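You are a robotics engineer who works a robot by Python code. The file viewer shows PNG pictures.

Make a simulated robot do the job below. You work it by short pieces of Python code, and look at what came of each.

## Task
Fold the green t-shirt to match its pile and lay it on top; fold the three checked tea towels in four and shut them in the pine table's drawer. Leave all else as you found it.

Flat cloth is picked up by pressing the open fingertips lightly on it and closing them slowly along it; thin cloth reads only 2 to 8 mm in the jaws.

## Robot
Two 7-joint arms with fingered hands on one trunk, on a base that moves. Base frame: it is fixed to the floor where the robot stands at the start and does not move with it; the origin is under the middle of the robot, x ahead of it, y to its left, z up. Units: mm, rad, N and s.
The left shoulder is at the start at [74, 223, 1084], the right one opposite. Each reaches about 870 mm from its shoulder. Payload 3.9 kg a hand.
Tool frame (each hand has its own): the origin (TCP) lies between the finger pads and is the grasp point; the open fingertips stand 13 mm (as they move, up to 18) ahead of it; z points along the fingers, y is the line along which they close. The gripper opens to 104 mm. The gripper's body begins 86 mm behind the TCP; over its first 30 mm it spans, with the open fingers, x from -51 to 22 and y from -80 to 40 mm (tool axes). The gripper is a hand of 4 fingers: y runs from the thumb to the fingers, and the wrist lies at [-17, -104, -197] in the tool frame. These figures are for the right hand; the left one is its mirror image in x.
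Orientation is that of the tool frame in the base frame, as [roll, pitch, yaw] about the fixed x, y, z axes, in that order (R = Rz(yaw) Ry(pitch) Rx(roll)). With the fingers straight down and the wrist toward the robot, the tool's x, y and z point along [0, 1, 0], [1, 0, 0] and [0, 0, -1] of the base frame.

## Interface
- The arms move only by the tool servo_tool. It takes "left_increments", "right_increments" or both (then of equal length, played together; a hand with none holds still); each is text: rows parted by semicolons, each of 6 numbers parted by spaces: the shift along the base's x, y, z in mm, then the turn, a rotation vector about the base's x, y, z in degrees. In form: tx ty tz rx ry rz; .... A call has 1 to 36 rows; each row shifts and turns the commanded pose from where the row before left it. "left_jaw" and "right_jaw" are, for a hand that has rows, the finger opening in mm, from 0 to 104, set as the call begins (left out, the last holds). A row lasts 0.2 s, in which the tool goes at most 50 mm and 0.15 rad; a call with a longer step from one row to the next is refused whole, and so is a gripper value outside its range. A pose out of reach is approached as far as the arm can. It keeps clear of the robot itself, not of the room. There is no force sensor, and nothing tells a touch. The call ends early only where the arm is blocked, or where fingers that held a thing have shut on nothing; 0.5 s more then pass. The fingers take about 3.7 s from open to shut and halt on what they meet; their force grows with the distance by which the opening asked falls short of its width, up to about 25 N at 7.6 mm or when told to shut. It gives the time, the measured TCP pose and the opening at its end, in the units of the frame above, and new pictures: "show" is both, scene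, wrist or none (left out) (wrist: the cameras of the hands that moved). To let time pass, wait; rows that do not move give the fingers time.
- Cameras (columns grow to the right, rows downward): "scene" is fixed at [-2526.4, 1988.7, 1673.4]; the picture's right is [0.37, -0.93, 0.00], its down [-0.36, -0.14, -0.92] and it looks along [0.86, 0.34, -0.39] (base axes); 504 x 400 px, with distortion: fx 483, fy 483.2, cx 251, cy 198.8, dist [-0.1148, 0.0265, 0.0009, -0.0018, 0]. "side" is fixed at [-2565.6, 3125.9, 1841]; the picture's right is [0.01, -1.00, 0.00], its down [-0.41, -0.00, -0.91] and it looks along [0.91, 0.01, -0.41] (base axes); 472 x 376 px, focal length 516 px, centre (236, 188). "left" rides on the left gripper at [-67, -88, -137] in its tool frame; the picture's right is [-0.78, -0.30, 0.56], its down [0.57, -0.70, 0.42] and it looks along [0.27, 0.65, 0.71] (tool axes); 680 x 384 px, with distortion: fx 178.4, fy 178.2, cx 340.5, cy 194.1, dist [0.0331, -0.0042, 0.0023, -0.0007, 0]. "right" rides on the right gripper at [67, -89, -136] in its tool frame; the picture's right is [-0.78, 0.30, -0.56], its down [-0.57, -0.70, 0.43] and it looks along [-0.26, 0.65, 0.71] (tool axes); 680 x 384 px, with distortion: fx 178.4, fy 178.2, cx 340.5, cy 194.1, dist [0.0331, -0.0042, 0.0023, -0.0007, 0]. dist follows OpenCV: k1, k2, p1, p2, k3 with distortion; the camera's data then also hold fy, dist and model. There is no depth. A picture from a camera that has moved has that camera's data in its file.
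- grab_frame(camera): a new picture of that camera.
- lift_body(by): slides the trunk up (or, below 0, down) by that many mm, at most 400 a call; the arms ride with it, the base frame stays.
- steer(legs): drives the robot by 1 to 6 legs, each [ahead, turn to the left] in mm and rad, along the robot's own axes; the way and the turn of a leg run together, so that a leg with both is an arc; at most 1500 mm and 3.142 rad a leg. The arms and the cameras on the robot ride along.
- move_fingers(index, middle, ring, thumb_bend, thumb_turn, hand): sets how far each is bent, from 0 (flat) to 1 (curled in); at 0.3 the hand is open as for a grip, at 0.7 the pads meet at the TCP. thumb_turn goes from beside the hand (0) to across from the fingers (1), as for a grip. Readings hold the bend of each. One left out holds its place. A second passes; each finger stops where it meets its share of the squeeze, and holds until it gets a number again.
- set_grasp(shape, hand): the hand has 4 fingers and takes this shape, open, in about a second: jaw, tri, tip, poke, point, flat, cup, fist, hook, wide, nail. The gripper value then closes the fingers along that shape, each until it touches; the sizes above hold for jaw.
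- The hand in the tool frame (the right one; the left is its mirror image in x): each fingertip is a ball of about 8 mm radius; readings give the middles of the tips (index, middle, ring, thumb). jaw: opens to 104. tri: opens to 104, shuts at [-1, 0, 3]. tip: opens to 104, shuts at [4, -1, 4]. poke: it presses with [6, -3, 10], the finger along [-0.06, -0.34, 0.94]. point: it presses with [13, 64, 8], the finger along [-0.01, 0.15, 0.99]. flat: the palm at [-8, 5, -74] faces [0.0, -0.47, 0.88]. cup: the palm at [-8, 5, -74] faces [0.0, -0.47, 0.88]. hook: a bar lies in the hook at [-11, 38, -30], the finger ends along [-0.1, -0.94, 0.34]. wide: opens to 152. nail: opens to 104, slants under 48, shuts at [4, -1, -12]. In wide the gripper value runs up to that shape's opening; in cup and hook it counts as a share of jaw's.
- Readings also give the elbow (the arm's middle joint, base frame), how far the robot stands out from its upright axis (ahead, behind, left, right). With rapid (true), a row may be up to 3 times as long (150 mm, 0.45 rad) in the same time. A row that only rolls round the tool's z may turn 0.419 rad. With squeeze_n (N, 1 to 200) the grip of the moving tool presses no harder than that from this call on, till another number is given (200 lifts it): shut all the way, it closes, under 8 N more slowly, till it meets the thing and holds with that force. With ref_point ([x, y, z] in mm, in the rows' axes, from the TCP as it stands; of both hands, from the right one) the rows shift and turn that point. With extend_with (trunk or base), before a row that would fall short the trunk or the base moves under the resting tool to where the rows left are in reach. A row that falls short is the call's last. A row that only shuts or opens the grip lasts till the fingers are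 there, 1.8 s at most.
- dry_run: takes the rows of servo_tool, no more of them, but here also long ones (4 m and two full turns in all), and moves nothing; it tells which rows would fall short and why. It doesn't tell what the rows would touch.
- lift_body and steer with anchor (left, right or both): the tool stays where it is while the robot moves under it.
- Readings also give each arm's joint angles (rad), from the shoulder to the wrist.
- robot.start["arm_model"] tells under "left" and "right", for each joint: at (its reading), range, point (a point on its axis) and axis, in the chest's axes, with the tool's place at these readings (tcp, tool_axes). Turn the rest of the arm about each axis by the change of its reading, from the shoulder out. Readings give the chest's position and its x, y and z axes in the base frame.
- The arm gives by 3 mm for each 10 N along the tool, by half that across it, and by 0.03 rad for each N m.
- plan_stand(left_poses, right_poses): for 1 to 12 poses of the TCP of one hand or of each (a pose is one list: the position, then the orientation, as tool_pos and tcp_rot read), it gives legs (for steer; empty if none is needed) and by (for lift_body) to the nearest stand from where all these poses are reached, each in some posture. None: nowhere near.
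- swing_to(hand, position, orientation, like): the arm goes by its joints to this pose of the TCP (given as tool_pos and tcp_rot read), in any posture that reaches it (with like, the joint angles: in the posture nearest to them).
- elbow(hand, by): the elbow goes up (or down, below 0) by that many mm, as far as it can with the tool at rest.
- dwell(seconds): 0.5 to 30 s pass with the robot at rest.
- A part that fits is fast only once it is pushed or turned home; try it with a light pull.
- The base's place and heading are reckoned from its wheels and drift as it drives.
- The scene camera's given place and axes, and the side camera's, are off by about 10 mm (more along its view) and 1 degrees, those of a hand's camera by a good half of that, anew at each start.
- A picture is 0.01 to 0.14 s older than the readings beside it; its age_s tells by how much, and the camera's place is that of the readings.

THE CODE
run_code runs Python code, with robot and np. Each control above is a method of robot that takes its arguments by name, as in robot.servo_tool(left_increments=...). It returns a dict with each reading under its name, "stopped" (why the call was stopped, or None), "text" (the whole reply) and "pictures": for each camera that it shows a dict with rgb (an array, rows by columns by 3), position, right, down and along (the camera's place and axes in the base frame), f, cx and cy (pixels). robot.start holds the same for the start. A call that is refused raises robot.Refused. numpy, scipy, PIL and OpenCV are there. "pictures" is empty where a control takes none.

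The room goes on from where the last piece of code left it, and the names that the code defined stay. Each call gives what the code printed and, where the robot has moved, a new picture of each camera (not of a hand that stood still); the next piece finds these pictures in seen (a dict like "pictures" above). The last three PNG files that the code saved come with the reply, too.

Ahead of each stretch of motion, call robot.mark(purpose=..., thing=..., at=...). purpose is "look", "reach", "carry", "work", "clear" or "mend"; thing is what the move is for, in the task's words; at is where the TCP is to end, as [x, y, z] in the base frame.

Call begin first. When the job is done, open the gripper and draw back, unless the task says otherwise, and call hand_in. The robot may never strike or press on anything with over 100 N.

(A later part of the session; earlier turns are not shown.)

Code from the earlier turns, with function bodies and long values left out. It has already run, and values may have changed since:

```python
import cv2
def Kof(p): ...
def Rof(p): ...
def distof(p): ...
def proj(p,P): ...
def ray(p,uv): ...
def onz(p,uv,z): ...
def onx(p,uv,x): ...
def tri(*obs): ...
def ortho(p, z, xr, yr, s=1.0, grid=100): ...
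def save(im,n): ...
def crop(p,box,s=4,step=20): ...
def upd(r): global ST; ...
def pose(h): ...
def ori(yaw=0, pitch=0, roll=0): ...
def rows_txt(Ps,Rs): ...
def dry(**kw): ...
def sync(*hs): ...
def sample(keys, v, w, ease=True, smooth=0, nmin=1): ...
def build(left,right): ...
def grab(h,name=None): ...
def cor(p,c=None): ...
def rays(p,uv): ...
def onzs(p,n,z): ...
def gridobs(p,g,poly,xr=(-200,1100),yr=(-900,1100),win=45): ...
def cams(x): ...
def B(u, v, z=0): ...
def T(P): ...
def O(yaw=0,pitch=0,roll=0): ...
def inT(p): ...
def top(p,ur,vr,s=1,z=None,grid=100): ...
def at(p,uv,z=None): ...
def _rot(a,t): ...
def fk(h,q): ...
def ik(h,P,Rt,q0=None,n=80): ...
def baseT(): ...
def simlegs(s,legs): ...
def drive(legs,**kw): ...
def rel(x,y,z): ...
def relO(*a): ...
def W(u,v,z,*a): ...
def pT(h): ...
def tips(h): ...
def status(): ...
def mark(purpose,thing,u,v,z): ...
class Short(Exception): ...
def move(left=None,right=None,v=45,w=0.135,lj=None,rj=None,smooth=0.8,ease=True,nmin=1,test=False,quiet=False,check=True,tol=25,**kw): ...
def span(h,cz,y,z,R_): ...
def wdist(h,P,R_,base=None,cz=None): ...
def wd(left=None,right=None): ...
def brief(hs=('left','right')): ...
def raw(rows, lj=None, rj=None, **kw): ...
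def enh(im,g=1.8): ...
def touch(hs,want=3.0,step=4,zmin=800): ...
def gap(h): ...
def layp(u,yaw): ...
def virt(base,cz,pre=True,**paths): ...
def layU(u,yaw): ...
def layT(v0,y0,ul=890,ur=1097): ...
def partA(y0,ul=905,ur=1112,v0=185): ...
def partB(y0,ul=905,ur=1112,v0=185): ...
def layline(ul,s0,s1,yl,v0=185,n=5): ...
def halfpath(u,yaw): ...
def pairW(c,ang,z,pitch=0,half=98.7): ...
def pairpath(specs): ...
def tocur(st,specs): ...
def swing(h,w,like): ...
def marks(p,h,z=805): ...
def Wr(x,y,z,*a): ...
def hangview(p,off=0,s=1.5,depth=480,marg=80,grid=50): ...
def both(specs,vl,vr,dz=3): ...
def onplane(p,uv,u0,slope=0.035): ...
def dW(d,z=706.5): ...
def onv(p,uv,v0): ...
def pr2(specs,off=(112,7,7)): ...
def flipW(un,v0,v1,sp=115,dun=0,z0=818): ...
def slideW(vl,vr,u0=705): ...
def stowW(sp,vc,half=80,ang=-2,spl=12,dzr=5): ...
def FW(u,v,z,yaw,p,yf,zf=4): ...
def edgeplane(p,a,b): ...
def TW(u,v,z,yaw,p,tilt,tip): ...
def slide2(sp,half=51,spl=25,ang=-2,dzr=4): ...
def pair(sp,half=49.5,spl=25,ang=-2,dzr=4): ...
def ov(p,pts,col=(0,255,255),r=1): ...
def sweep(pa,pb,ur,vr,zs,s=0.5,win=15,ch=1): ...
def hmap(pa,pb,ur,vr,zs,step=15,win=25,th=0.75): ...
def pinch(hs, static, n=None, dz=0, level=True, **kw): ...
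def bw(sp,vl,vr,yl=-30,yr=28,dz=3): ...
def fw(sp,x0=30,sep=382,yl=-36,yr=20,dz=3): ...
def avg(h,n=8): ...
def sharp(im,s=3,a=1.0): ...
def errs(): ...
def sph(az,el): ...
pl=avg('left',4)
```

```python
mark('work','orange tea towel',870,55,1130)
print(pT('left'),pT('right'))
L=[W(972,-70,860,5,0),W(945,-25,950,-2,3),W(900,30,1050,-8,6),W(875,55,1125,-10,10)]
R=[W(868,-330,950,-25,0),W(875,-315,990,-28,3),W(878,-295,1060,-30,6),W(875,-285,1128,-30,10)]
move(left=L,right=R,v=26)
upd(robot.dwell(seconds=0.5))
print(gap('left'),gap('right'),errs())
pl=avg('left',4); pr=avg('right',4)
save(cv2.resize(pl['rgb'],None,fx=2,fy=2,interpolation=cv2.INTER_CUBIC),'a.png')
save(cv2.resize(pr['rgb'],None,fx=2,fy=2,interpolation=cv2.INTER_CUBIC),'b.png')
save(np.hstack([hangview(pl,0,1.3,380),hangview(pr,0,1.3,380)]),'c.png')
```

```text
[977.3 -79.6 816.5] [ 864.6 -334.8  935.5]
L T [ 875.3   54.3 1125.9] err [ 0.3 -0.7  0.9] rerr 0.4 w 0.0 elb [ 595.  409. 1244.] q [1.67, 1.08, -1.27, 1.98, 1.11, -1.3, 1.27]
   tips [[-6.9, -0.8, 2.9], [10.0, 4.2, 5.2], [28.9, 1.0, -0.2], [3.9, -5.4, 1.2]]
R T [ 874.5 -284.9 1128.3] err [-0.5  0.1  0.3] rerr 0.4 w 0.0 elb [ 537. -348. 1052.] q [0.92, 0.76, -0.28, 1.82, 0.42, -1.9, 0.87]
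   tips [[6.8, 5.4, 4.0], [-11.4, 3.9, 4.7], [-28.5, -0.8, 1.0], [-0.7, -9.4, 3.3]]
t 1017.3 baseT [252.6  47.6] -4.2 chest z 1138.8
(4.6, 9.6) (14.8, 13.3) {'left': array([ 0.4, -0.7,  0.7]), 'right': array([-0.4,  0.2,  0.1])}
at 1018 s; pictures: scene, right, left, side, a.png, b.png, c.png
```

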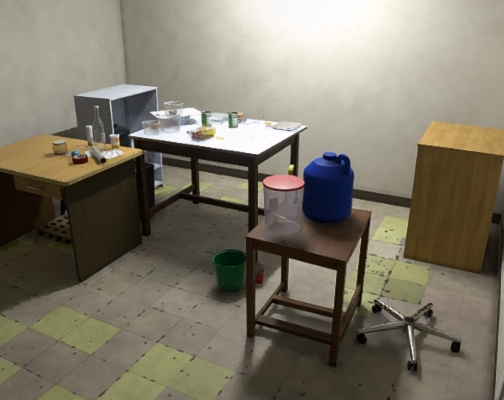

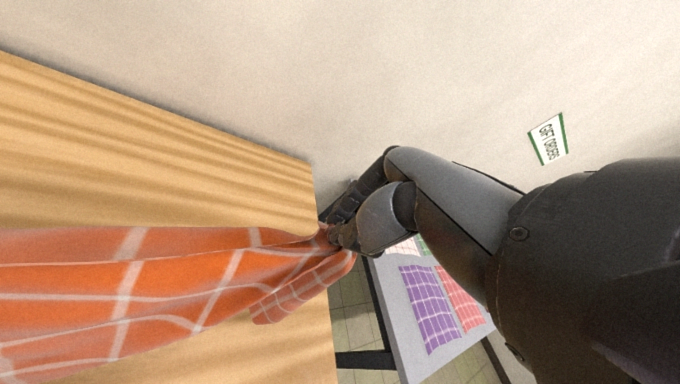

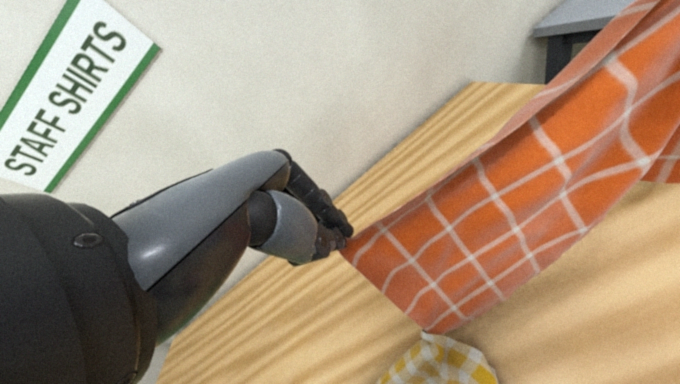

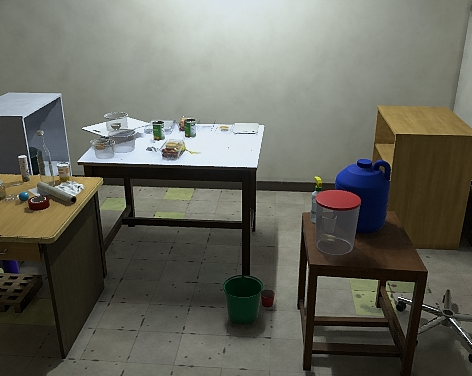

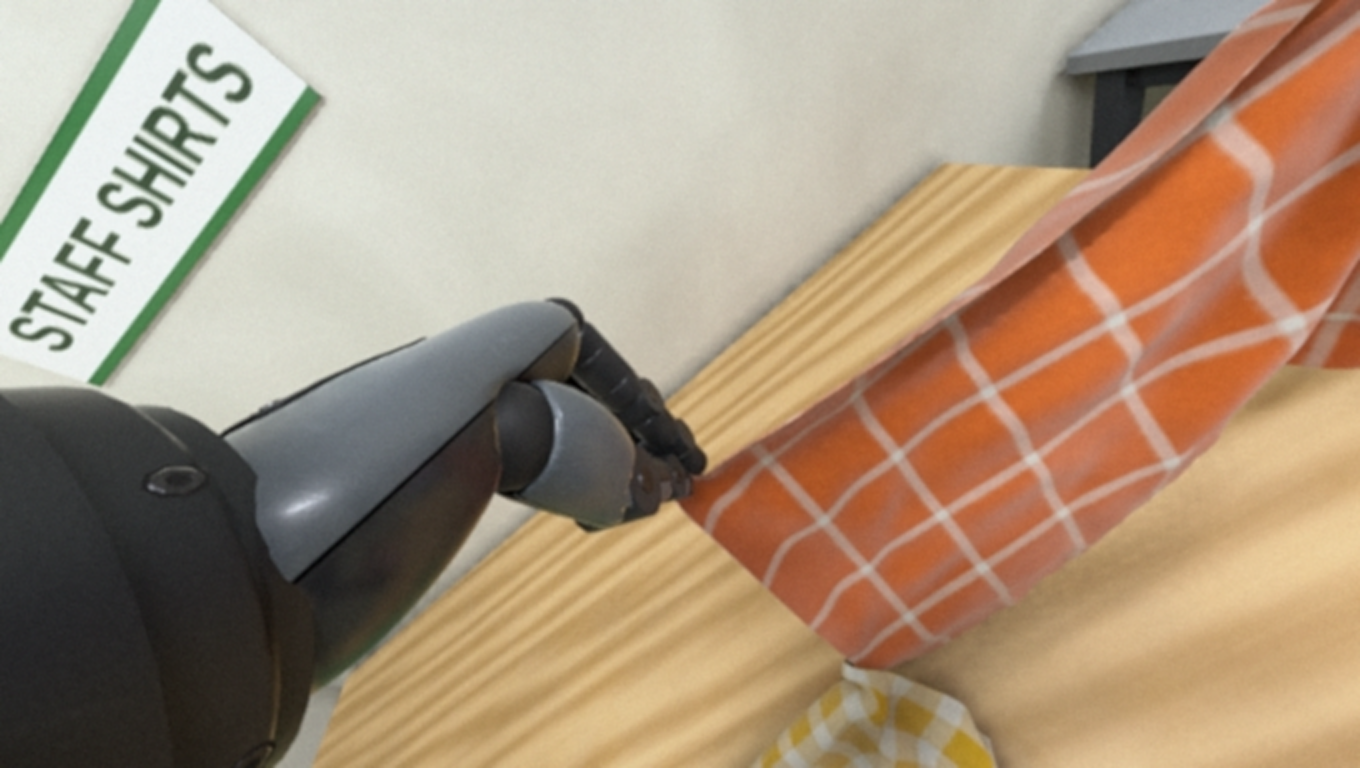

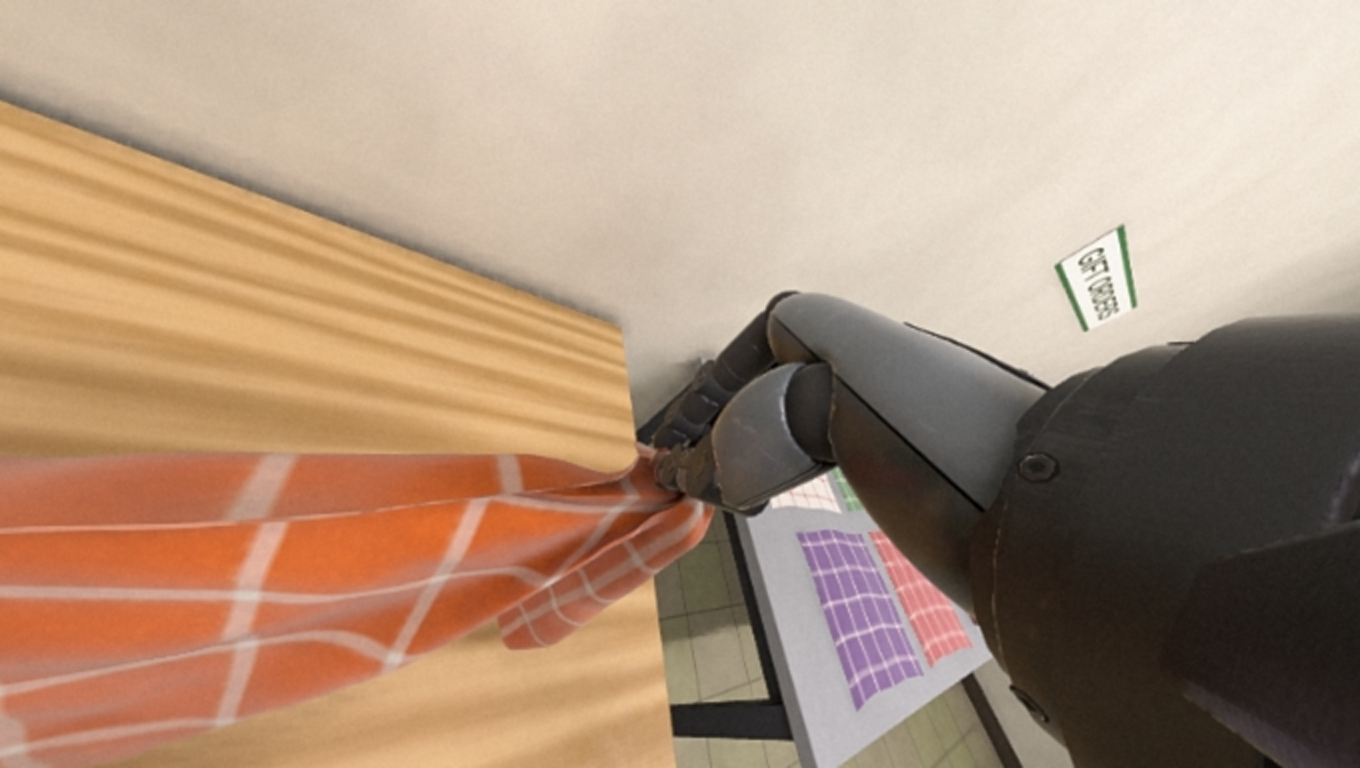

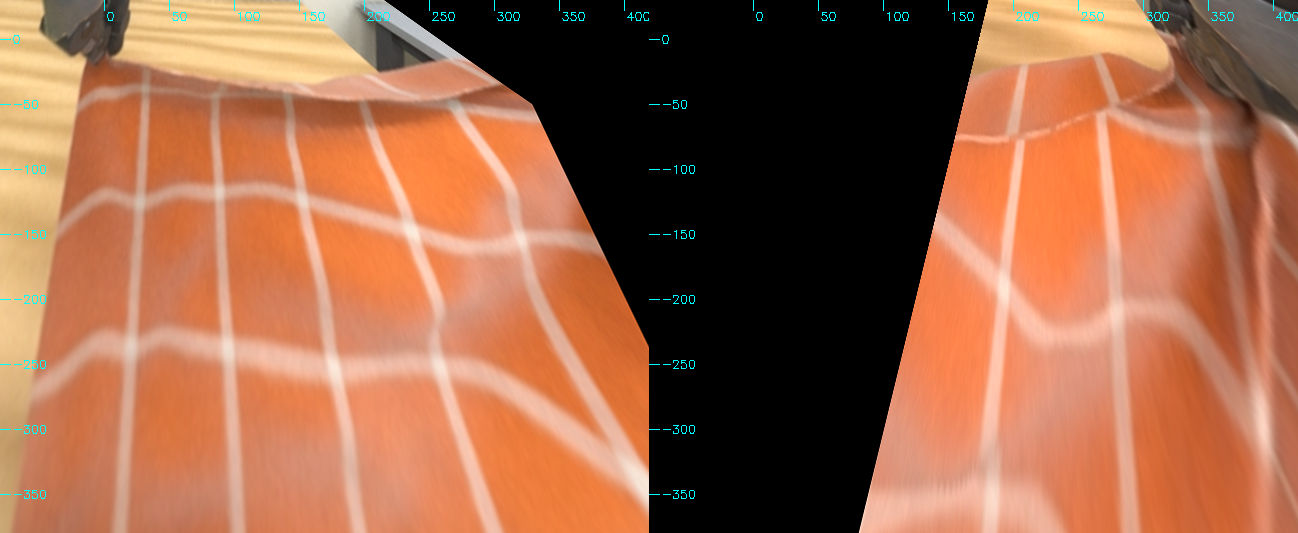

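```python
mark('work','orange tea towel',945,55,1140)
L=[W(905,56,1138,-8,12),W(940,56,1140,-6,14)]
R=[W(908,-288,1145,-32,12),W(948,-290,1150,-34,14)]
move(left=L,right=R,v=15)
upd(robot.dwell(seconds=0.5))
print(gap('left'),gap('right'),errs())
pl=avg('left',4); pr=avg('right',4)
save(cv2.resize(pl['rgb'],None,fx=2,fy=2,interpolation=cv2.INTER_CUBIC),'a.png')
save(cv2.resize(pr['rgb'],None,fx=2,fy=2,interpolation=cv2.INTER_CUBIC),'b.png')
```

```text
L T [ 939.8   55.3 1140.7] err [-0.2 -0.7  0.7] rerr 0.3 w 0.0 elb [ 610.  382. 1242.] q [1.68, 0.98, -1.31, 1.76, 1.03, -1.24, 1.24]
   tips [[-6.9, -0.8, 2.9], [10.0, 4.2, 5.2], [28.9, 1.0, -0.2], [3.9, -5.4, 1.2]]
R T [ 947.3 -289.9 1150.3] err [-0.7  0.1  0.3] rerr 0.2 w 0.0 elb [ 569. -320. 1089.] q [1.11, 0.71, -0.41, 1.5, 0.33, -1.74, 0.89]
   tips [[6.8, 5.4, 4.0], [-11.4, 3.9, 4.7], [-28.5, -0.8, 1.0], [-0.7, -9.4, 3.3]]
t 1019.9 baseT [252.5  47.6] -4.2 chest z 1139.5
(4.6, 9.6) (14.8, 13.3) {'left': array([ 0.5, -0.8,  0.2]), 'right': array([-0. ,  0.3,  1. ])}
at 1021 s; pictures: scene, right, left, side, a.png, b.png
```

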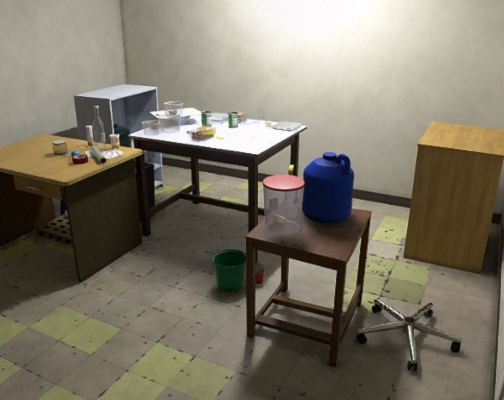

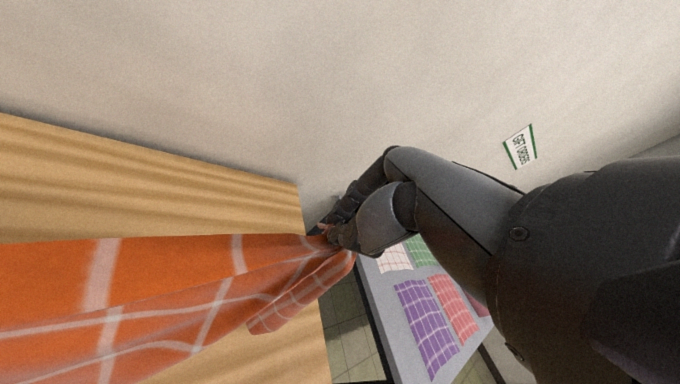

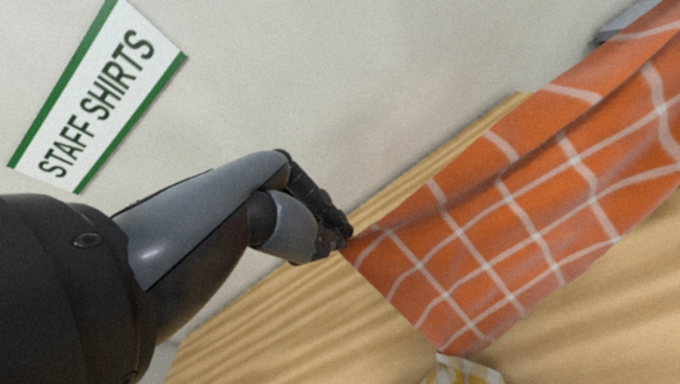

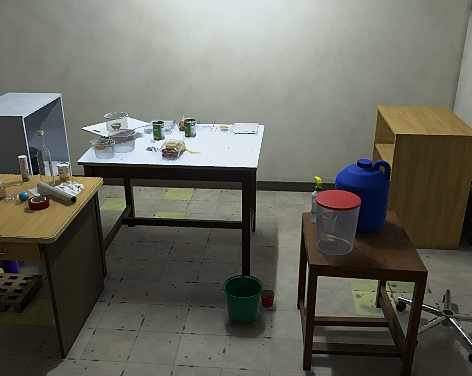

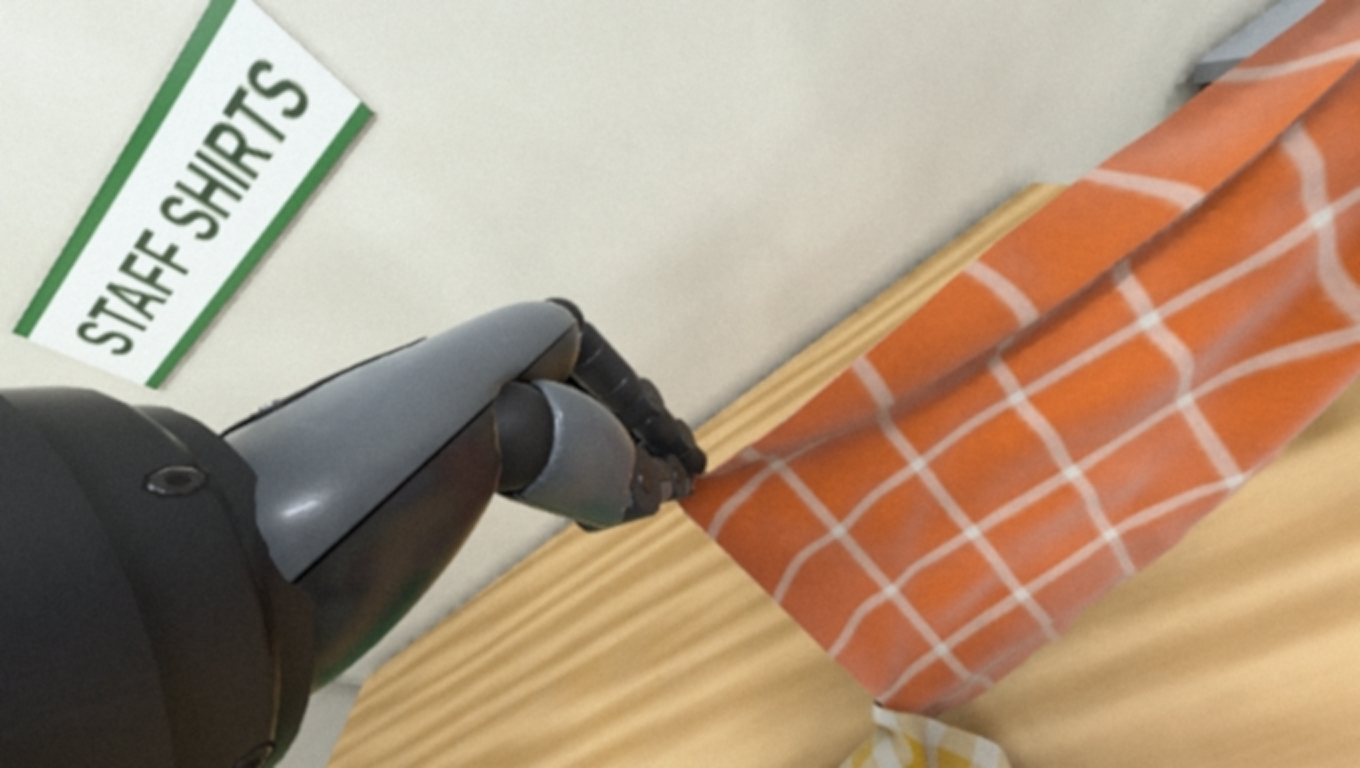

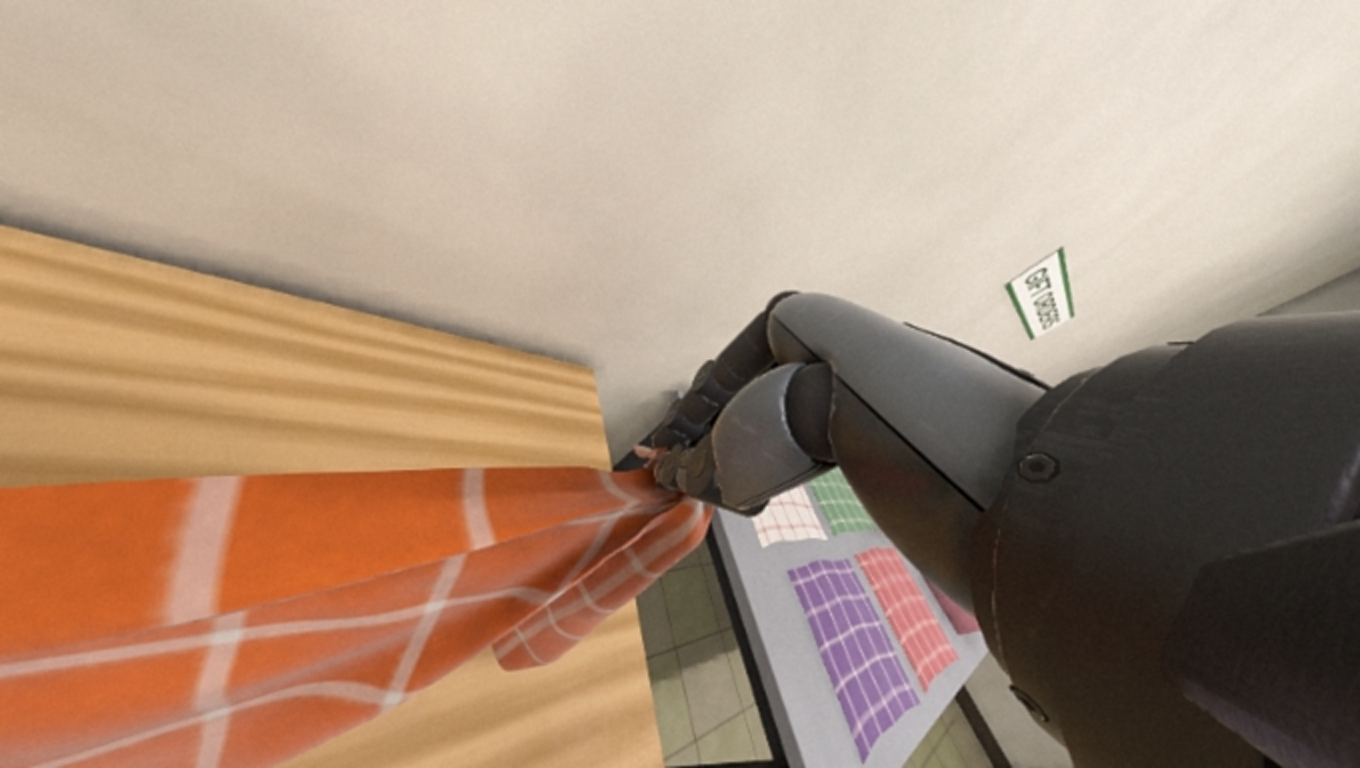

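```python
mark('work','orange tea towel',745,62,940)
L=[W(928,58,1100,-8,12),W(885,62,1048,-10,9),W(825,64,995,-12,5),W(775,64,962,-14,2),W(745,64,942,-15,0)]
R=[W(940,-290,1108,-34,12),W(893,-284,1052,-32,9),W(830,-281,998,-30,5),W(778,-281,966,-28,2),W(745,-281,946,-26,0)]
if move(left=L,right=R,v=20,test=True):
    move(left=L,right=R,v=20)
    print(gap('left'),gap('right'),errs())
    pl=avg('left',4); pr=avg('right',4)
    save(cv2.resize(pl['rgb'],None,fx=2,fy=2,interpolation=cv2.INTER_CUBIC),'a.png')
    save(cv2.resize(pr['rgb'],None,fx=2,fy=2,interpolation=cv2.INTER_CUBIC),'b.png')
    save(np.vstack([top(p,(700,1050),(-470,250),1.5,z=808,grid=50) for p in (pl,pr)]),'c.png')
```

```text
17 rows: every row is in reach
L T [745.6  63.8 942.9] err [ 0.6 -0.2  0.9] rerr 0.2 w 0.0 elb [ 580.  449. 1181.] q [1.39, 1.17, -1.45, 2.4, 0.83, -1.25, 1.52]
   tips [[-6.9, -0.8, 2.9], [10.0, 4.2, 5.2], [28.9, 1.0, -0.2], [4.8, -4.5, 1.5]]
R T [ 744.5 -280.7  946.9] err [-0.5  0.3  0.9] rerr 0.3 w 0.0 elb [ 388. -377.  941.] q [0.24, 0.77, -0.18, 2.3, 0.4, -1.82, 0.93]
   tips [[6.8, 5.4, 4.0], [-11.4, 3.9, 4.7], [-28.5, -0.8, 1.0], [-0.7, -9.4, 3.3]]
t 1024.3 baseT [252.6  47.6] -4.2 chest z 1137.6
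(3.7, 8.7) (14.8, 13.3) {'left': array([ 0.6, -0.2,  0.9]), 'right': array([-0.5,  0.3,  0.9])}
at 1024 s; pictures: scene, right, left, side, a.png, b.png, c.png
```

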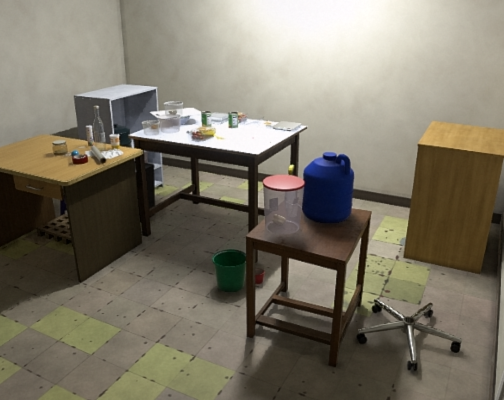

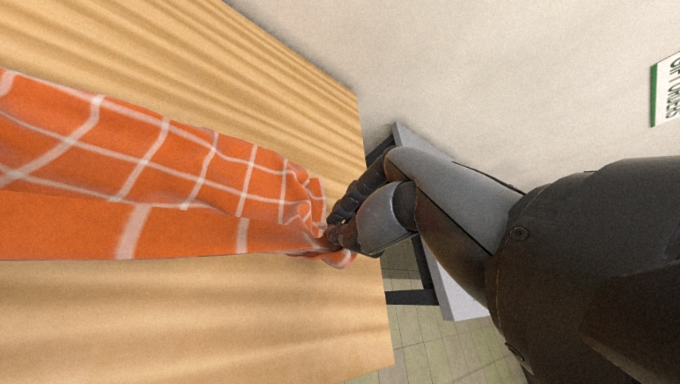

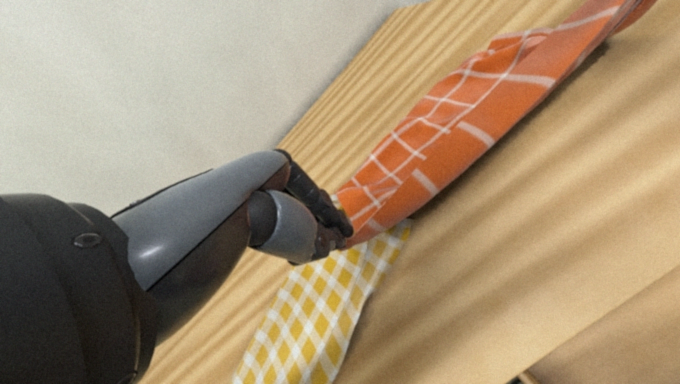

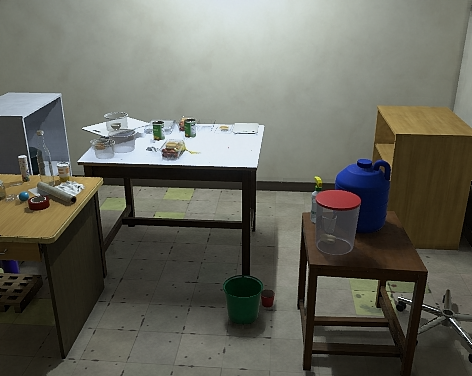

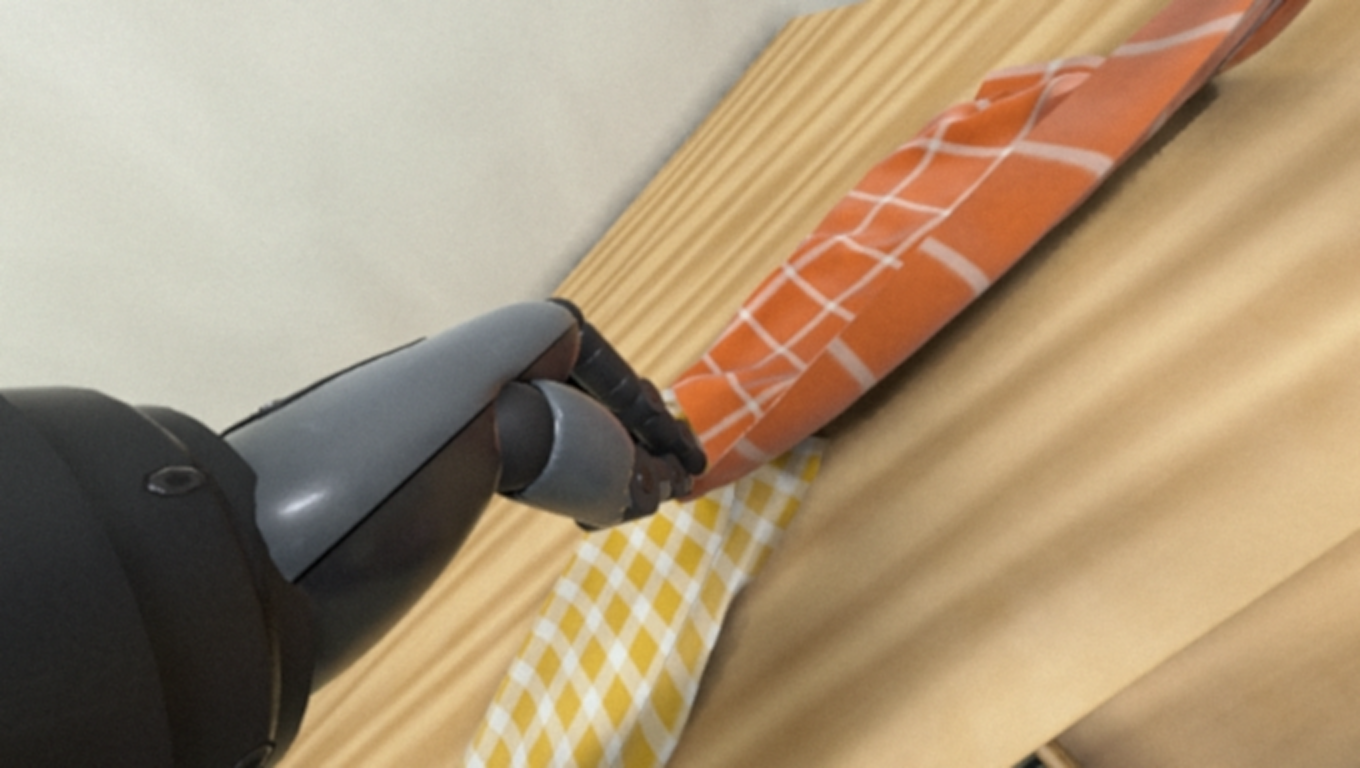

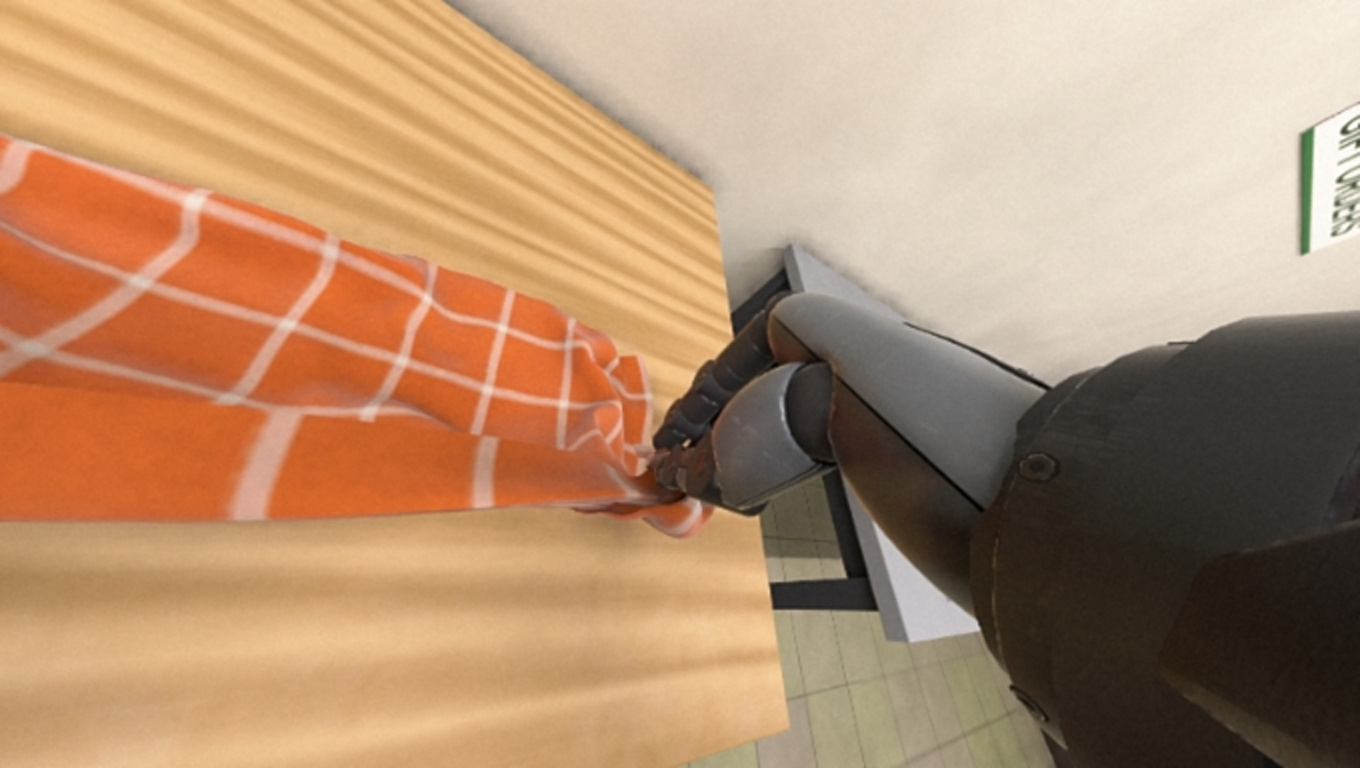

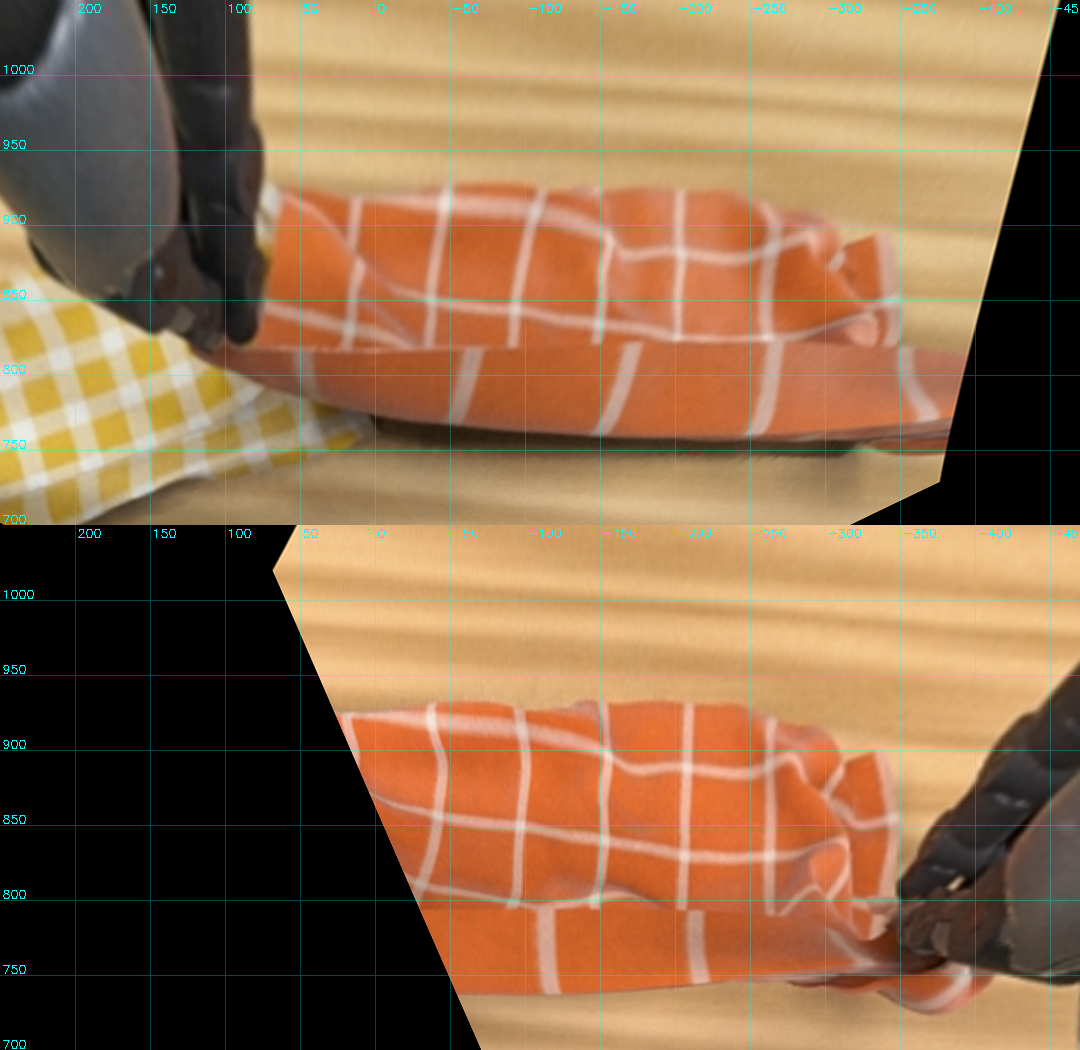

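```python
mark('mend','orange tea towel',790,64,1140)
L=[W(758,64,1000,-13,3),W(780,64,1080,-10,8),W(790,64,1140,-8,12)]
R=[W(775,-276,990,-26,3),W(822,-270,1050,-26,6),W(850,-268,1088,-26,9)]
move(left=L,right=R,v=20)
upd(robot.dwell(seconds=0.5))
print(gap('left'),gap('right'),errs())
pl=avg('left',4); pr=avg('right',4)
save(cv2.resize(pl['rgb'],None,fx=2,fy=2,interpolation=cv2.INTER_CUBIC),'a.png')
save(cv2.resize(pr['rgb'],None,fx=2,fy=2,interpolation=cv2.INTER_CUBIC),'b.png')
```

```text
L T [ 789.8   63.3 1141. ] err [-0.2 -0.7  1. ] rerr 0.2 w 0.0 elb [ 567.  438. 1259.] q [1.7, 1.22, -1.21, 2.3, 1.13, -1.43, 1.46]
   tips [[-6.4, -1.6, 3.8], [10.0, 4.2, 5.2], [28.9, 1.0, -0.2], [4.9, -5.1, 1.9]]
R T [ 849.6 -267.7 1088.5] err [-0.4  0.3  0.5] rerr 0.3 w 0.0 elb [ 511. -359. 1023.] q [0.77, 0.77, -0.27, 1.98, 0.44, -1.87, 0.89]
   tips [[6.8, 5.4, 4.0], [-11.4, 3.9, 4.7], [-28.5, -0.8, 1.0], [-0.7, -9.4, 3.3]]
t 1027.2 baseT [252.6  47.6] -4.2 chest z 1140.4
(3.5, 9.3) (14.8, 13.3) {'left': array([ 0.2, -0.8,  0.5]), 'right': array([-0.3,  0.1,  0.8])}
at 1028 s; pictures: scene, right, left, side, a.png, b.png
```

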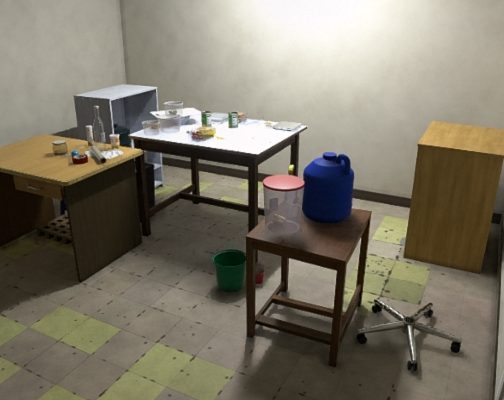

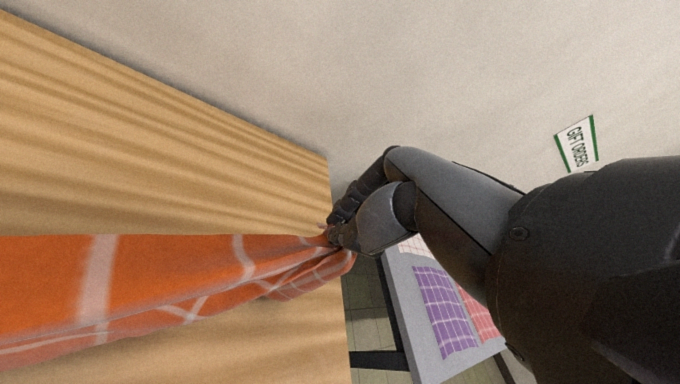

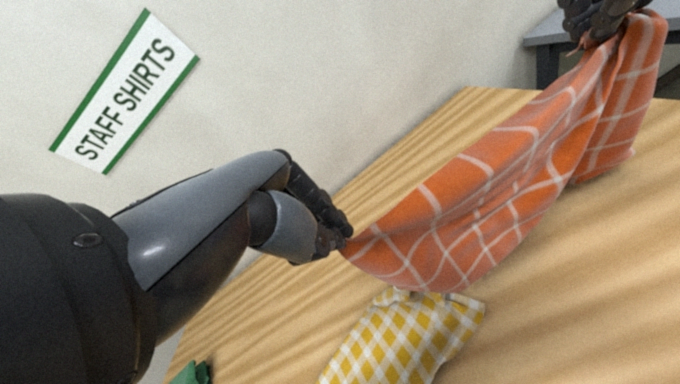

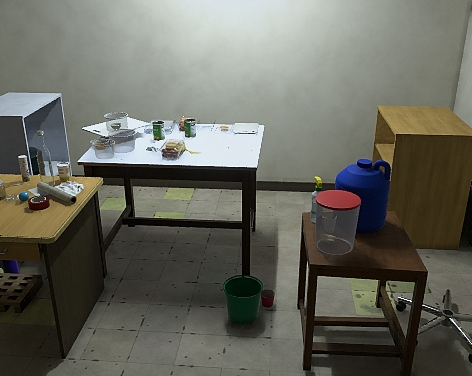

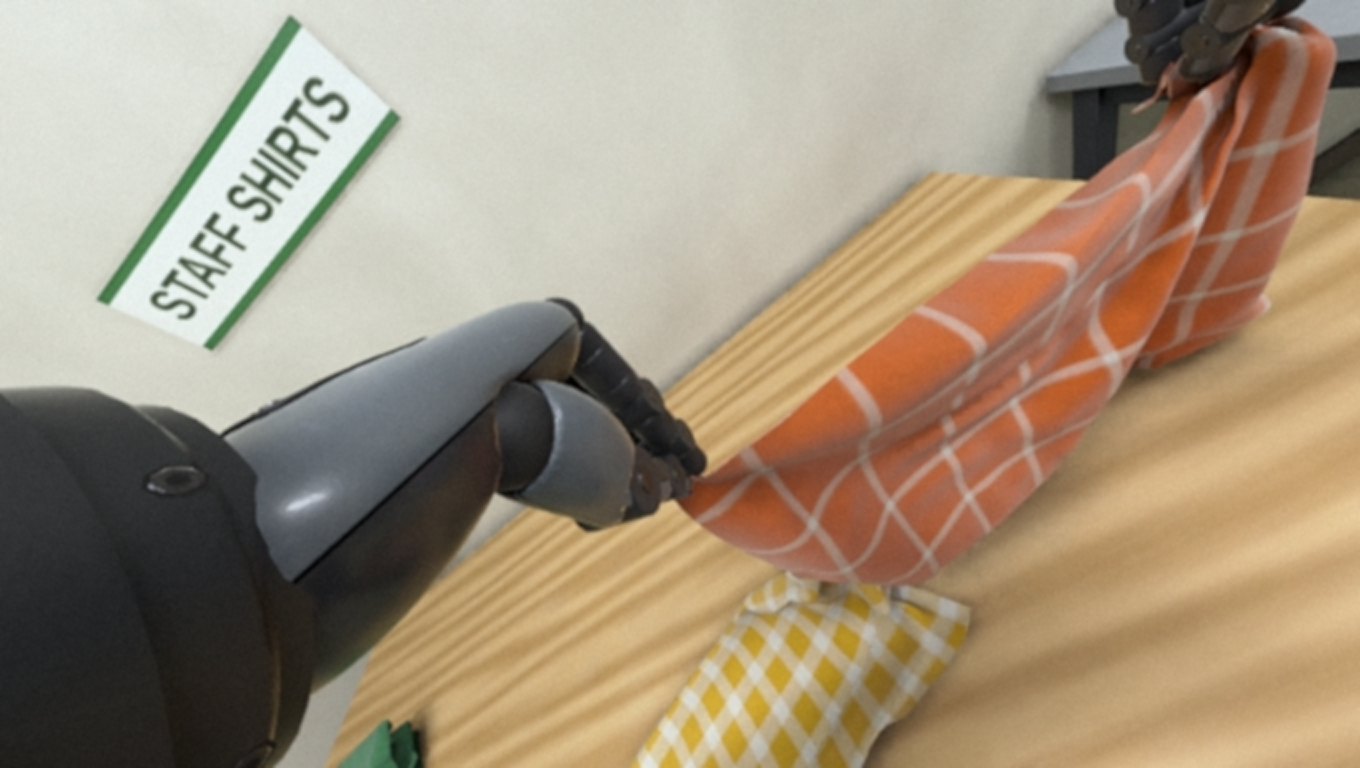

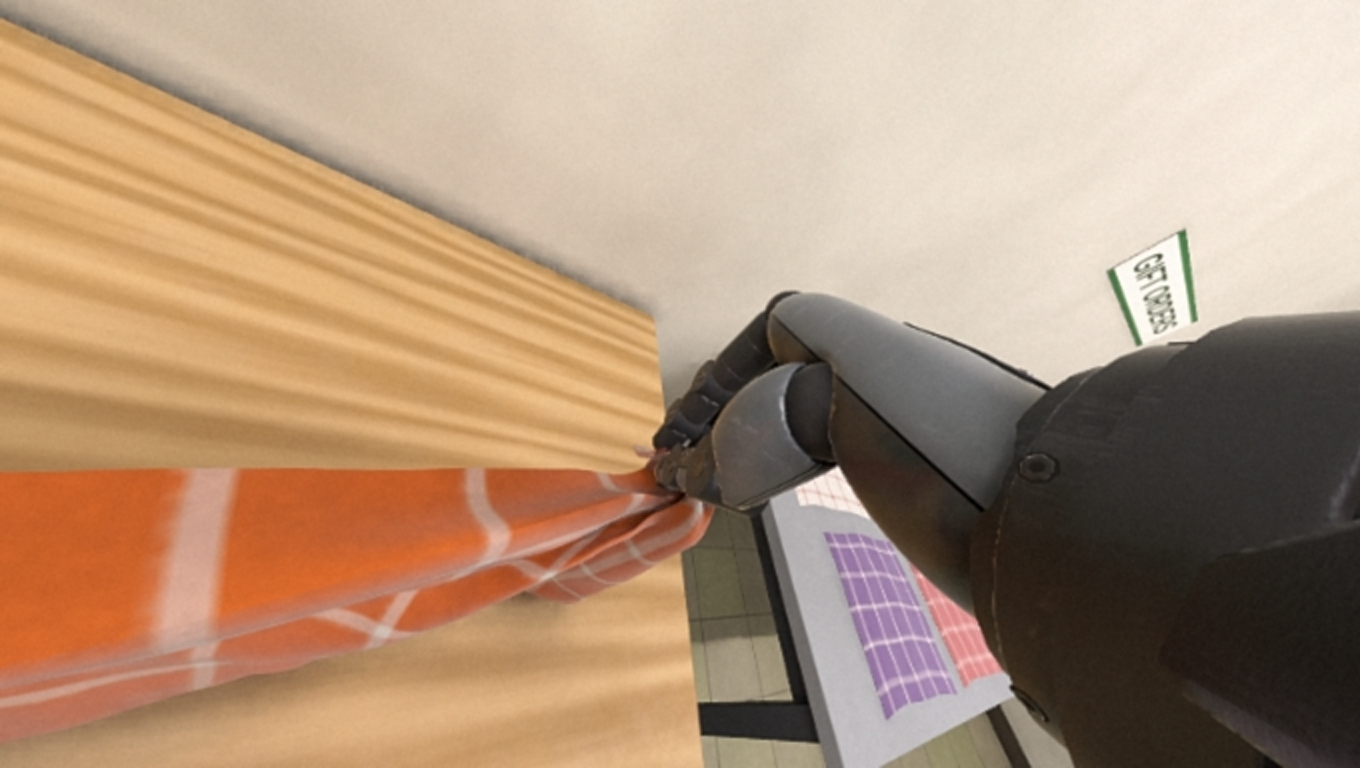

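```python
pl=avg('left',8)
print([at(pl,uv,815) for uv in [(395,288),(373,302),(484,303),(450,293)]])
save(sharp(enh(crop(pl,(330,220,510,370),6),1.2),6),'a.png')
```

```text
[array([867.1, 125.2, 815. ]), array([870.8, 189.7, 815. ]), array([765.6,  -1.4, 815. ]), array([802.8,  33.4, 815. ])]
at 1028 s; pictures: a.png
```

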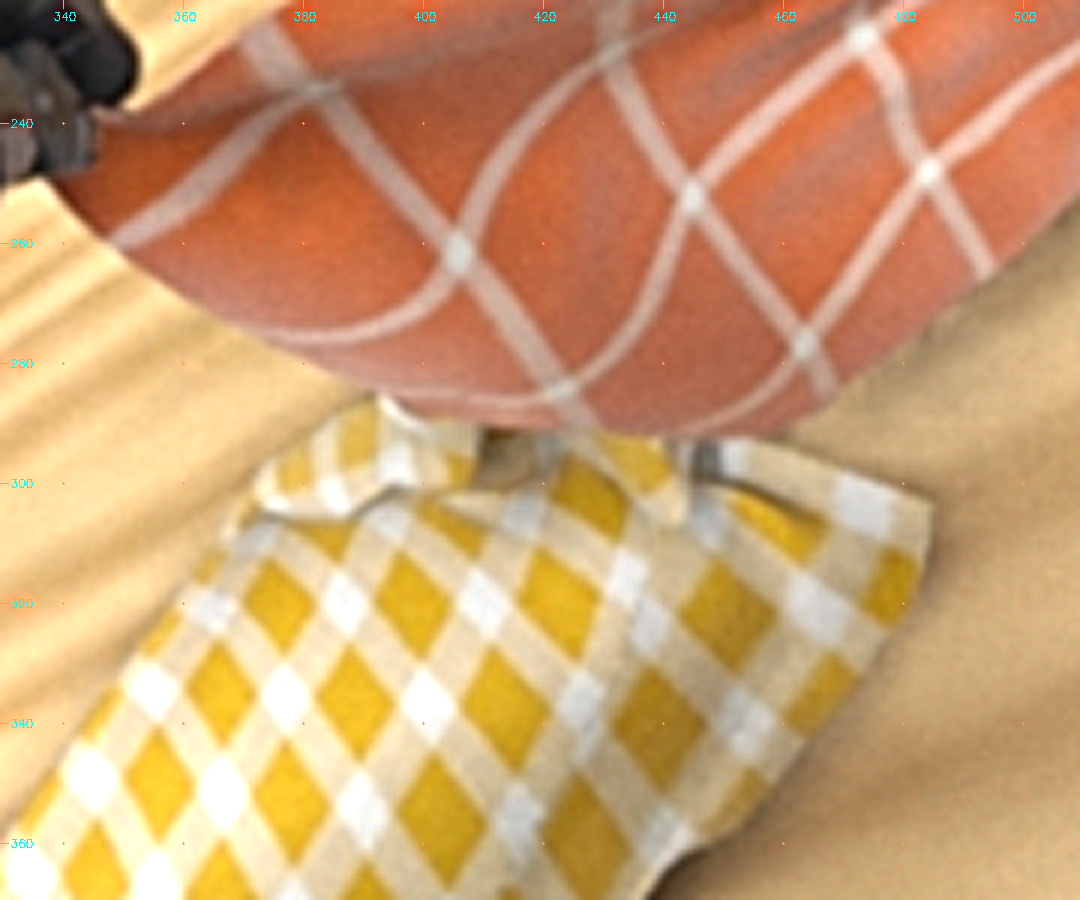

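```python
mark('mend','orange tea towel',684,52,940)
L=[W(762,62,1130,-9,11),W(735,58,1080,-11,8),W(708,54,1015,-13,4),W(692,52,968,-15,1),W(684,52,940,-16,0)]
R=[W(835,-274,1085,-26,9),W(800,-281,1055,-26,7),W(750,-289,1008,-25,4),W(710,-293,968,-24,1),W(686,-294,946,-22,0)]
if move(left=L,right=R,v=16,test=True):
    move(left=L,right=R,v=16)
    print(gap('left'),gap('right'),errs())
    pl=avg('left',4); pr=avg('right',4)
    save(cv2.resize(pl['rgb'],None,fx=2,fy=2,interpolation=cv2.INTER_CUBIC),'a.png')
    save(cv2.resize(pr['rgb'],None,fx=2,fy=2,interpolation=cv2.INTER_CUBIC),'b.png')
    save(np.vstack([top(p,(650,1000),(-470,250),1.5,z=808,grid=50) for p in (pl,pr)]),'c.png')
```

```text
17 rows: every row is in reach
L T [683.8  51.3 940.5] err [-0.2 -0.7  0.5] rerr 0.1 w 0.0 elb [ 558.  420. 1008.] q [0.75, 0.82, -0.95, 2.51, 0.53, -1.74, 1.27]
   tips [[-6.4, -1.6, 3.8], [11.1, 5.3, 4.8], [28.9, 1.0, -0.2], [4.5, -4.2, 2.3]]
R T [ 685.2 -294.8  947.1] err [-0.8 -0.8  1.1] rerr 0.3 w 0.0 elb [ 327. -379.  932.] q [0.02, 0.77, -0.01, 2.49, 0.44, -1.8, 0.82]
   tips [[6.8, 5.4, 4.0], [-11.4, 3.9, 4.7], [-28.5, -0.8, 1.0], [-0.7, -9.4, 3.3]]
t 1032.1 baseT [252.6  47.6] -4.2 chest z 1139.8
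(2.6, 9.5) (14.8, 13.3) {'left': array([-0.2, -0.7,  0.5]), 'right': array([-0.8, -0.8,  1.1])}
at 1032 s; pictures: scene, right, left, side, a.png, b.png, c.png
```

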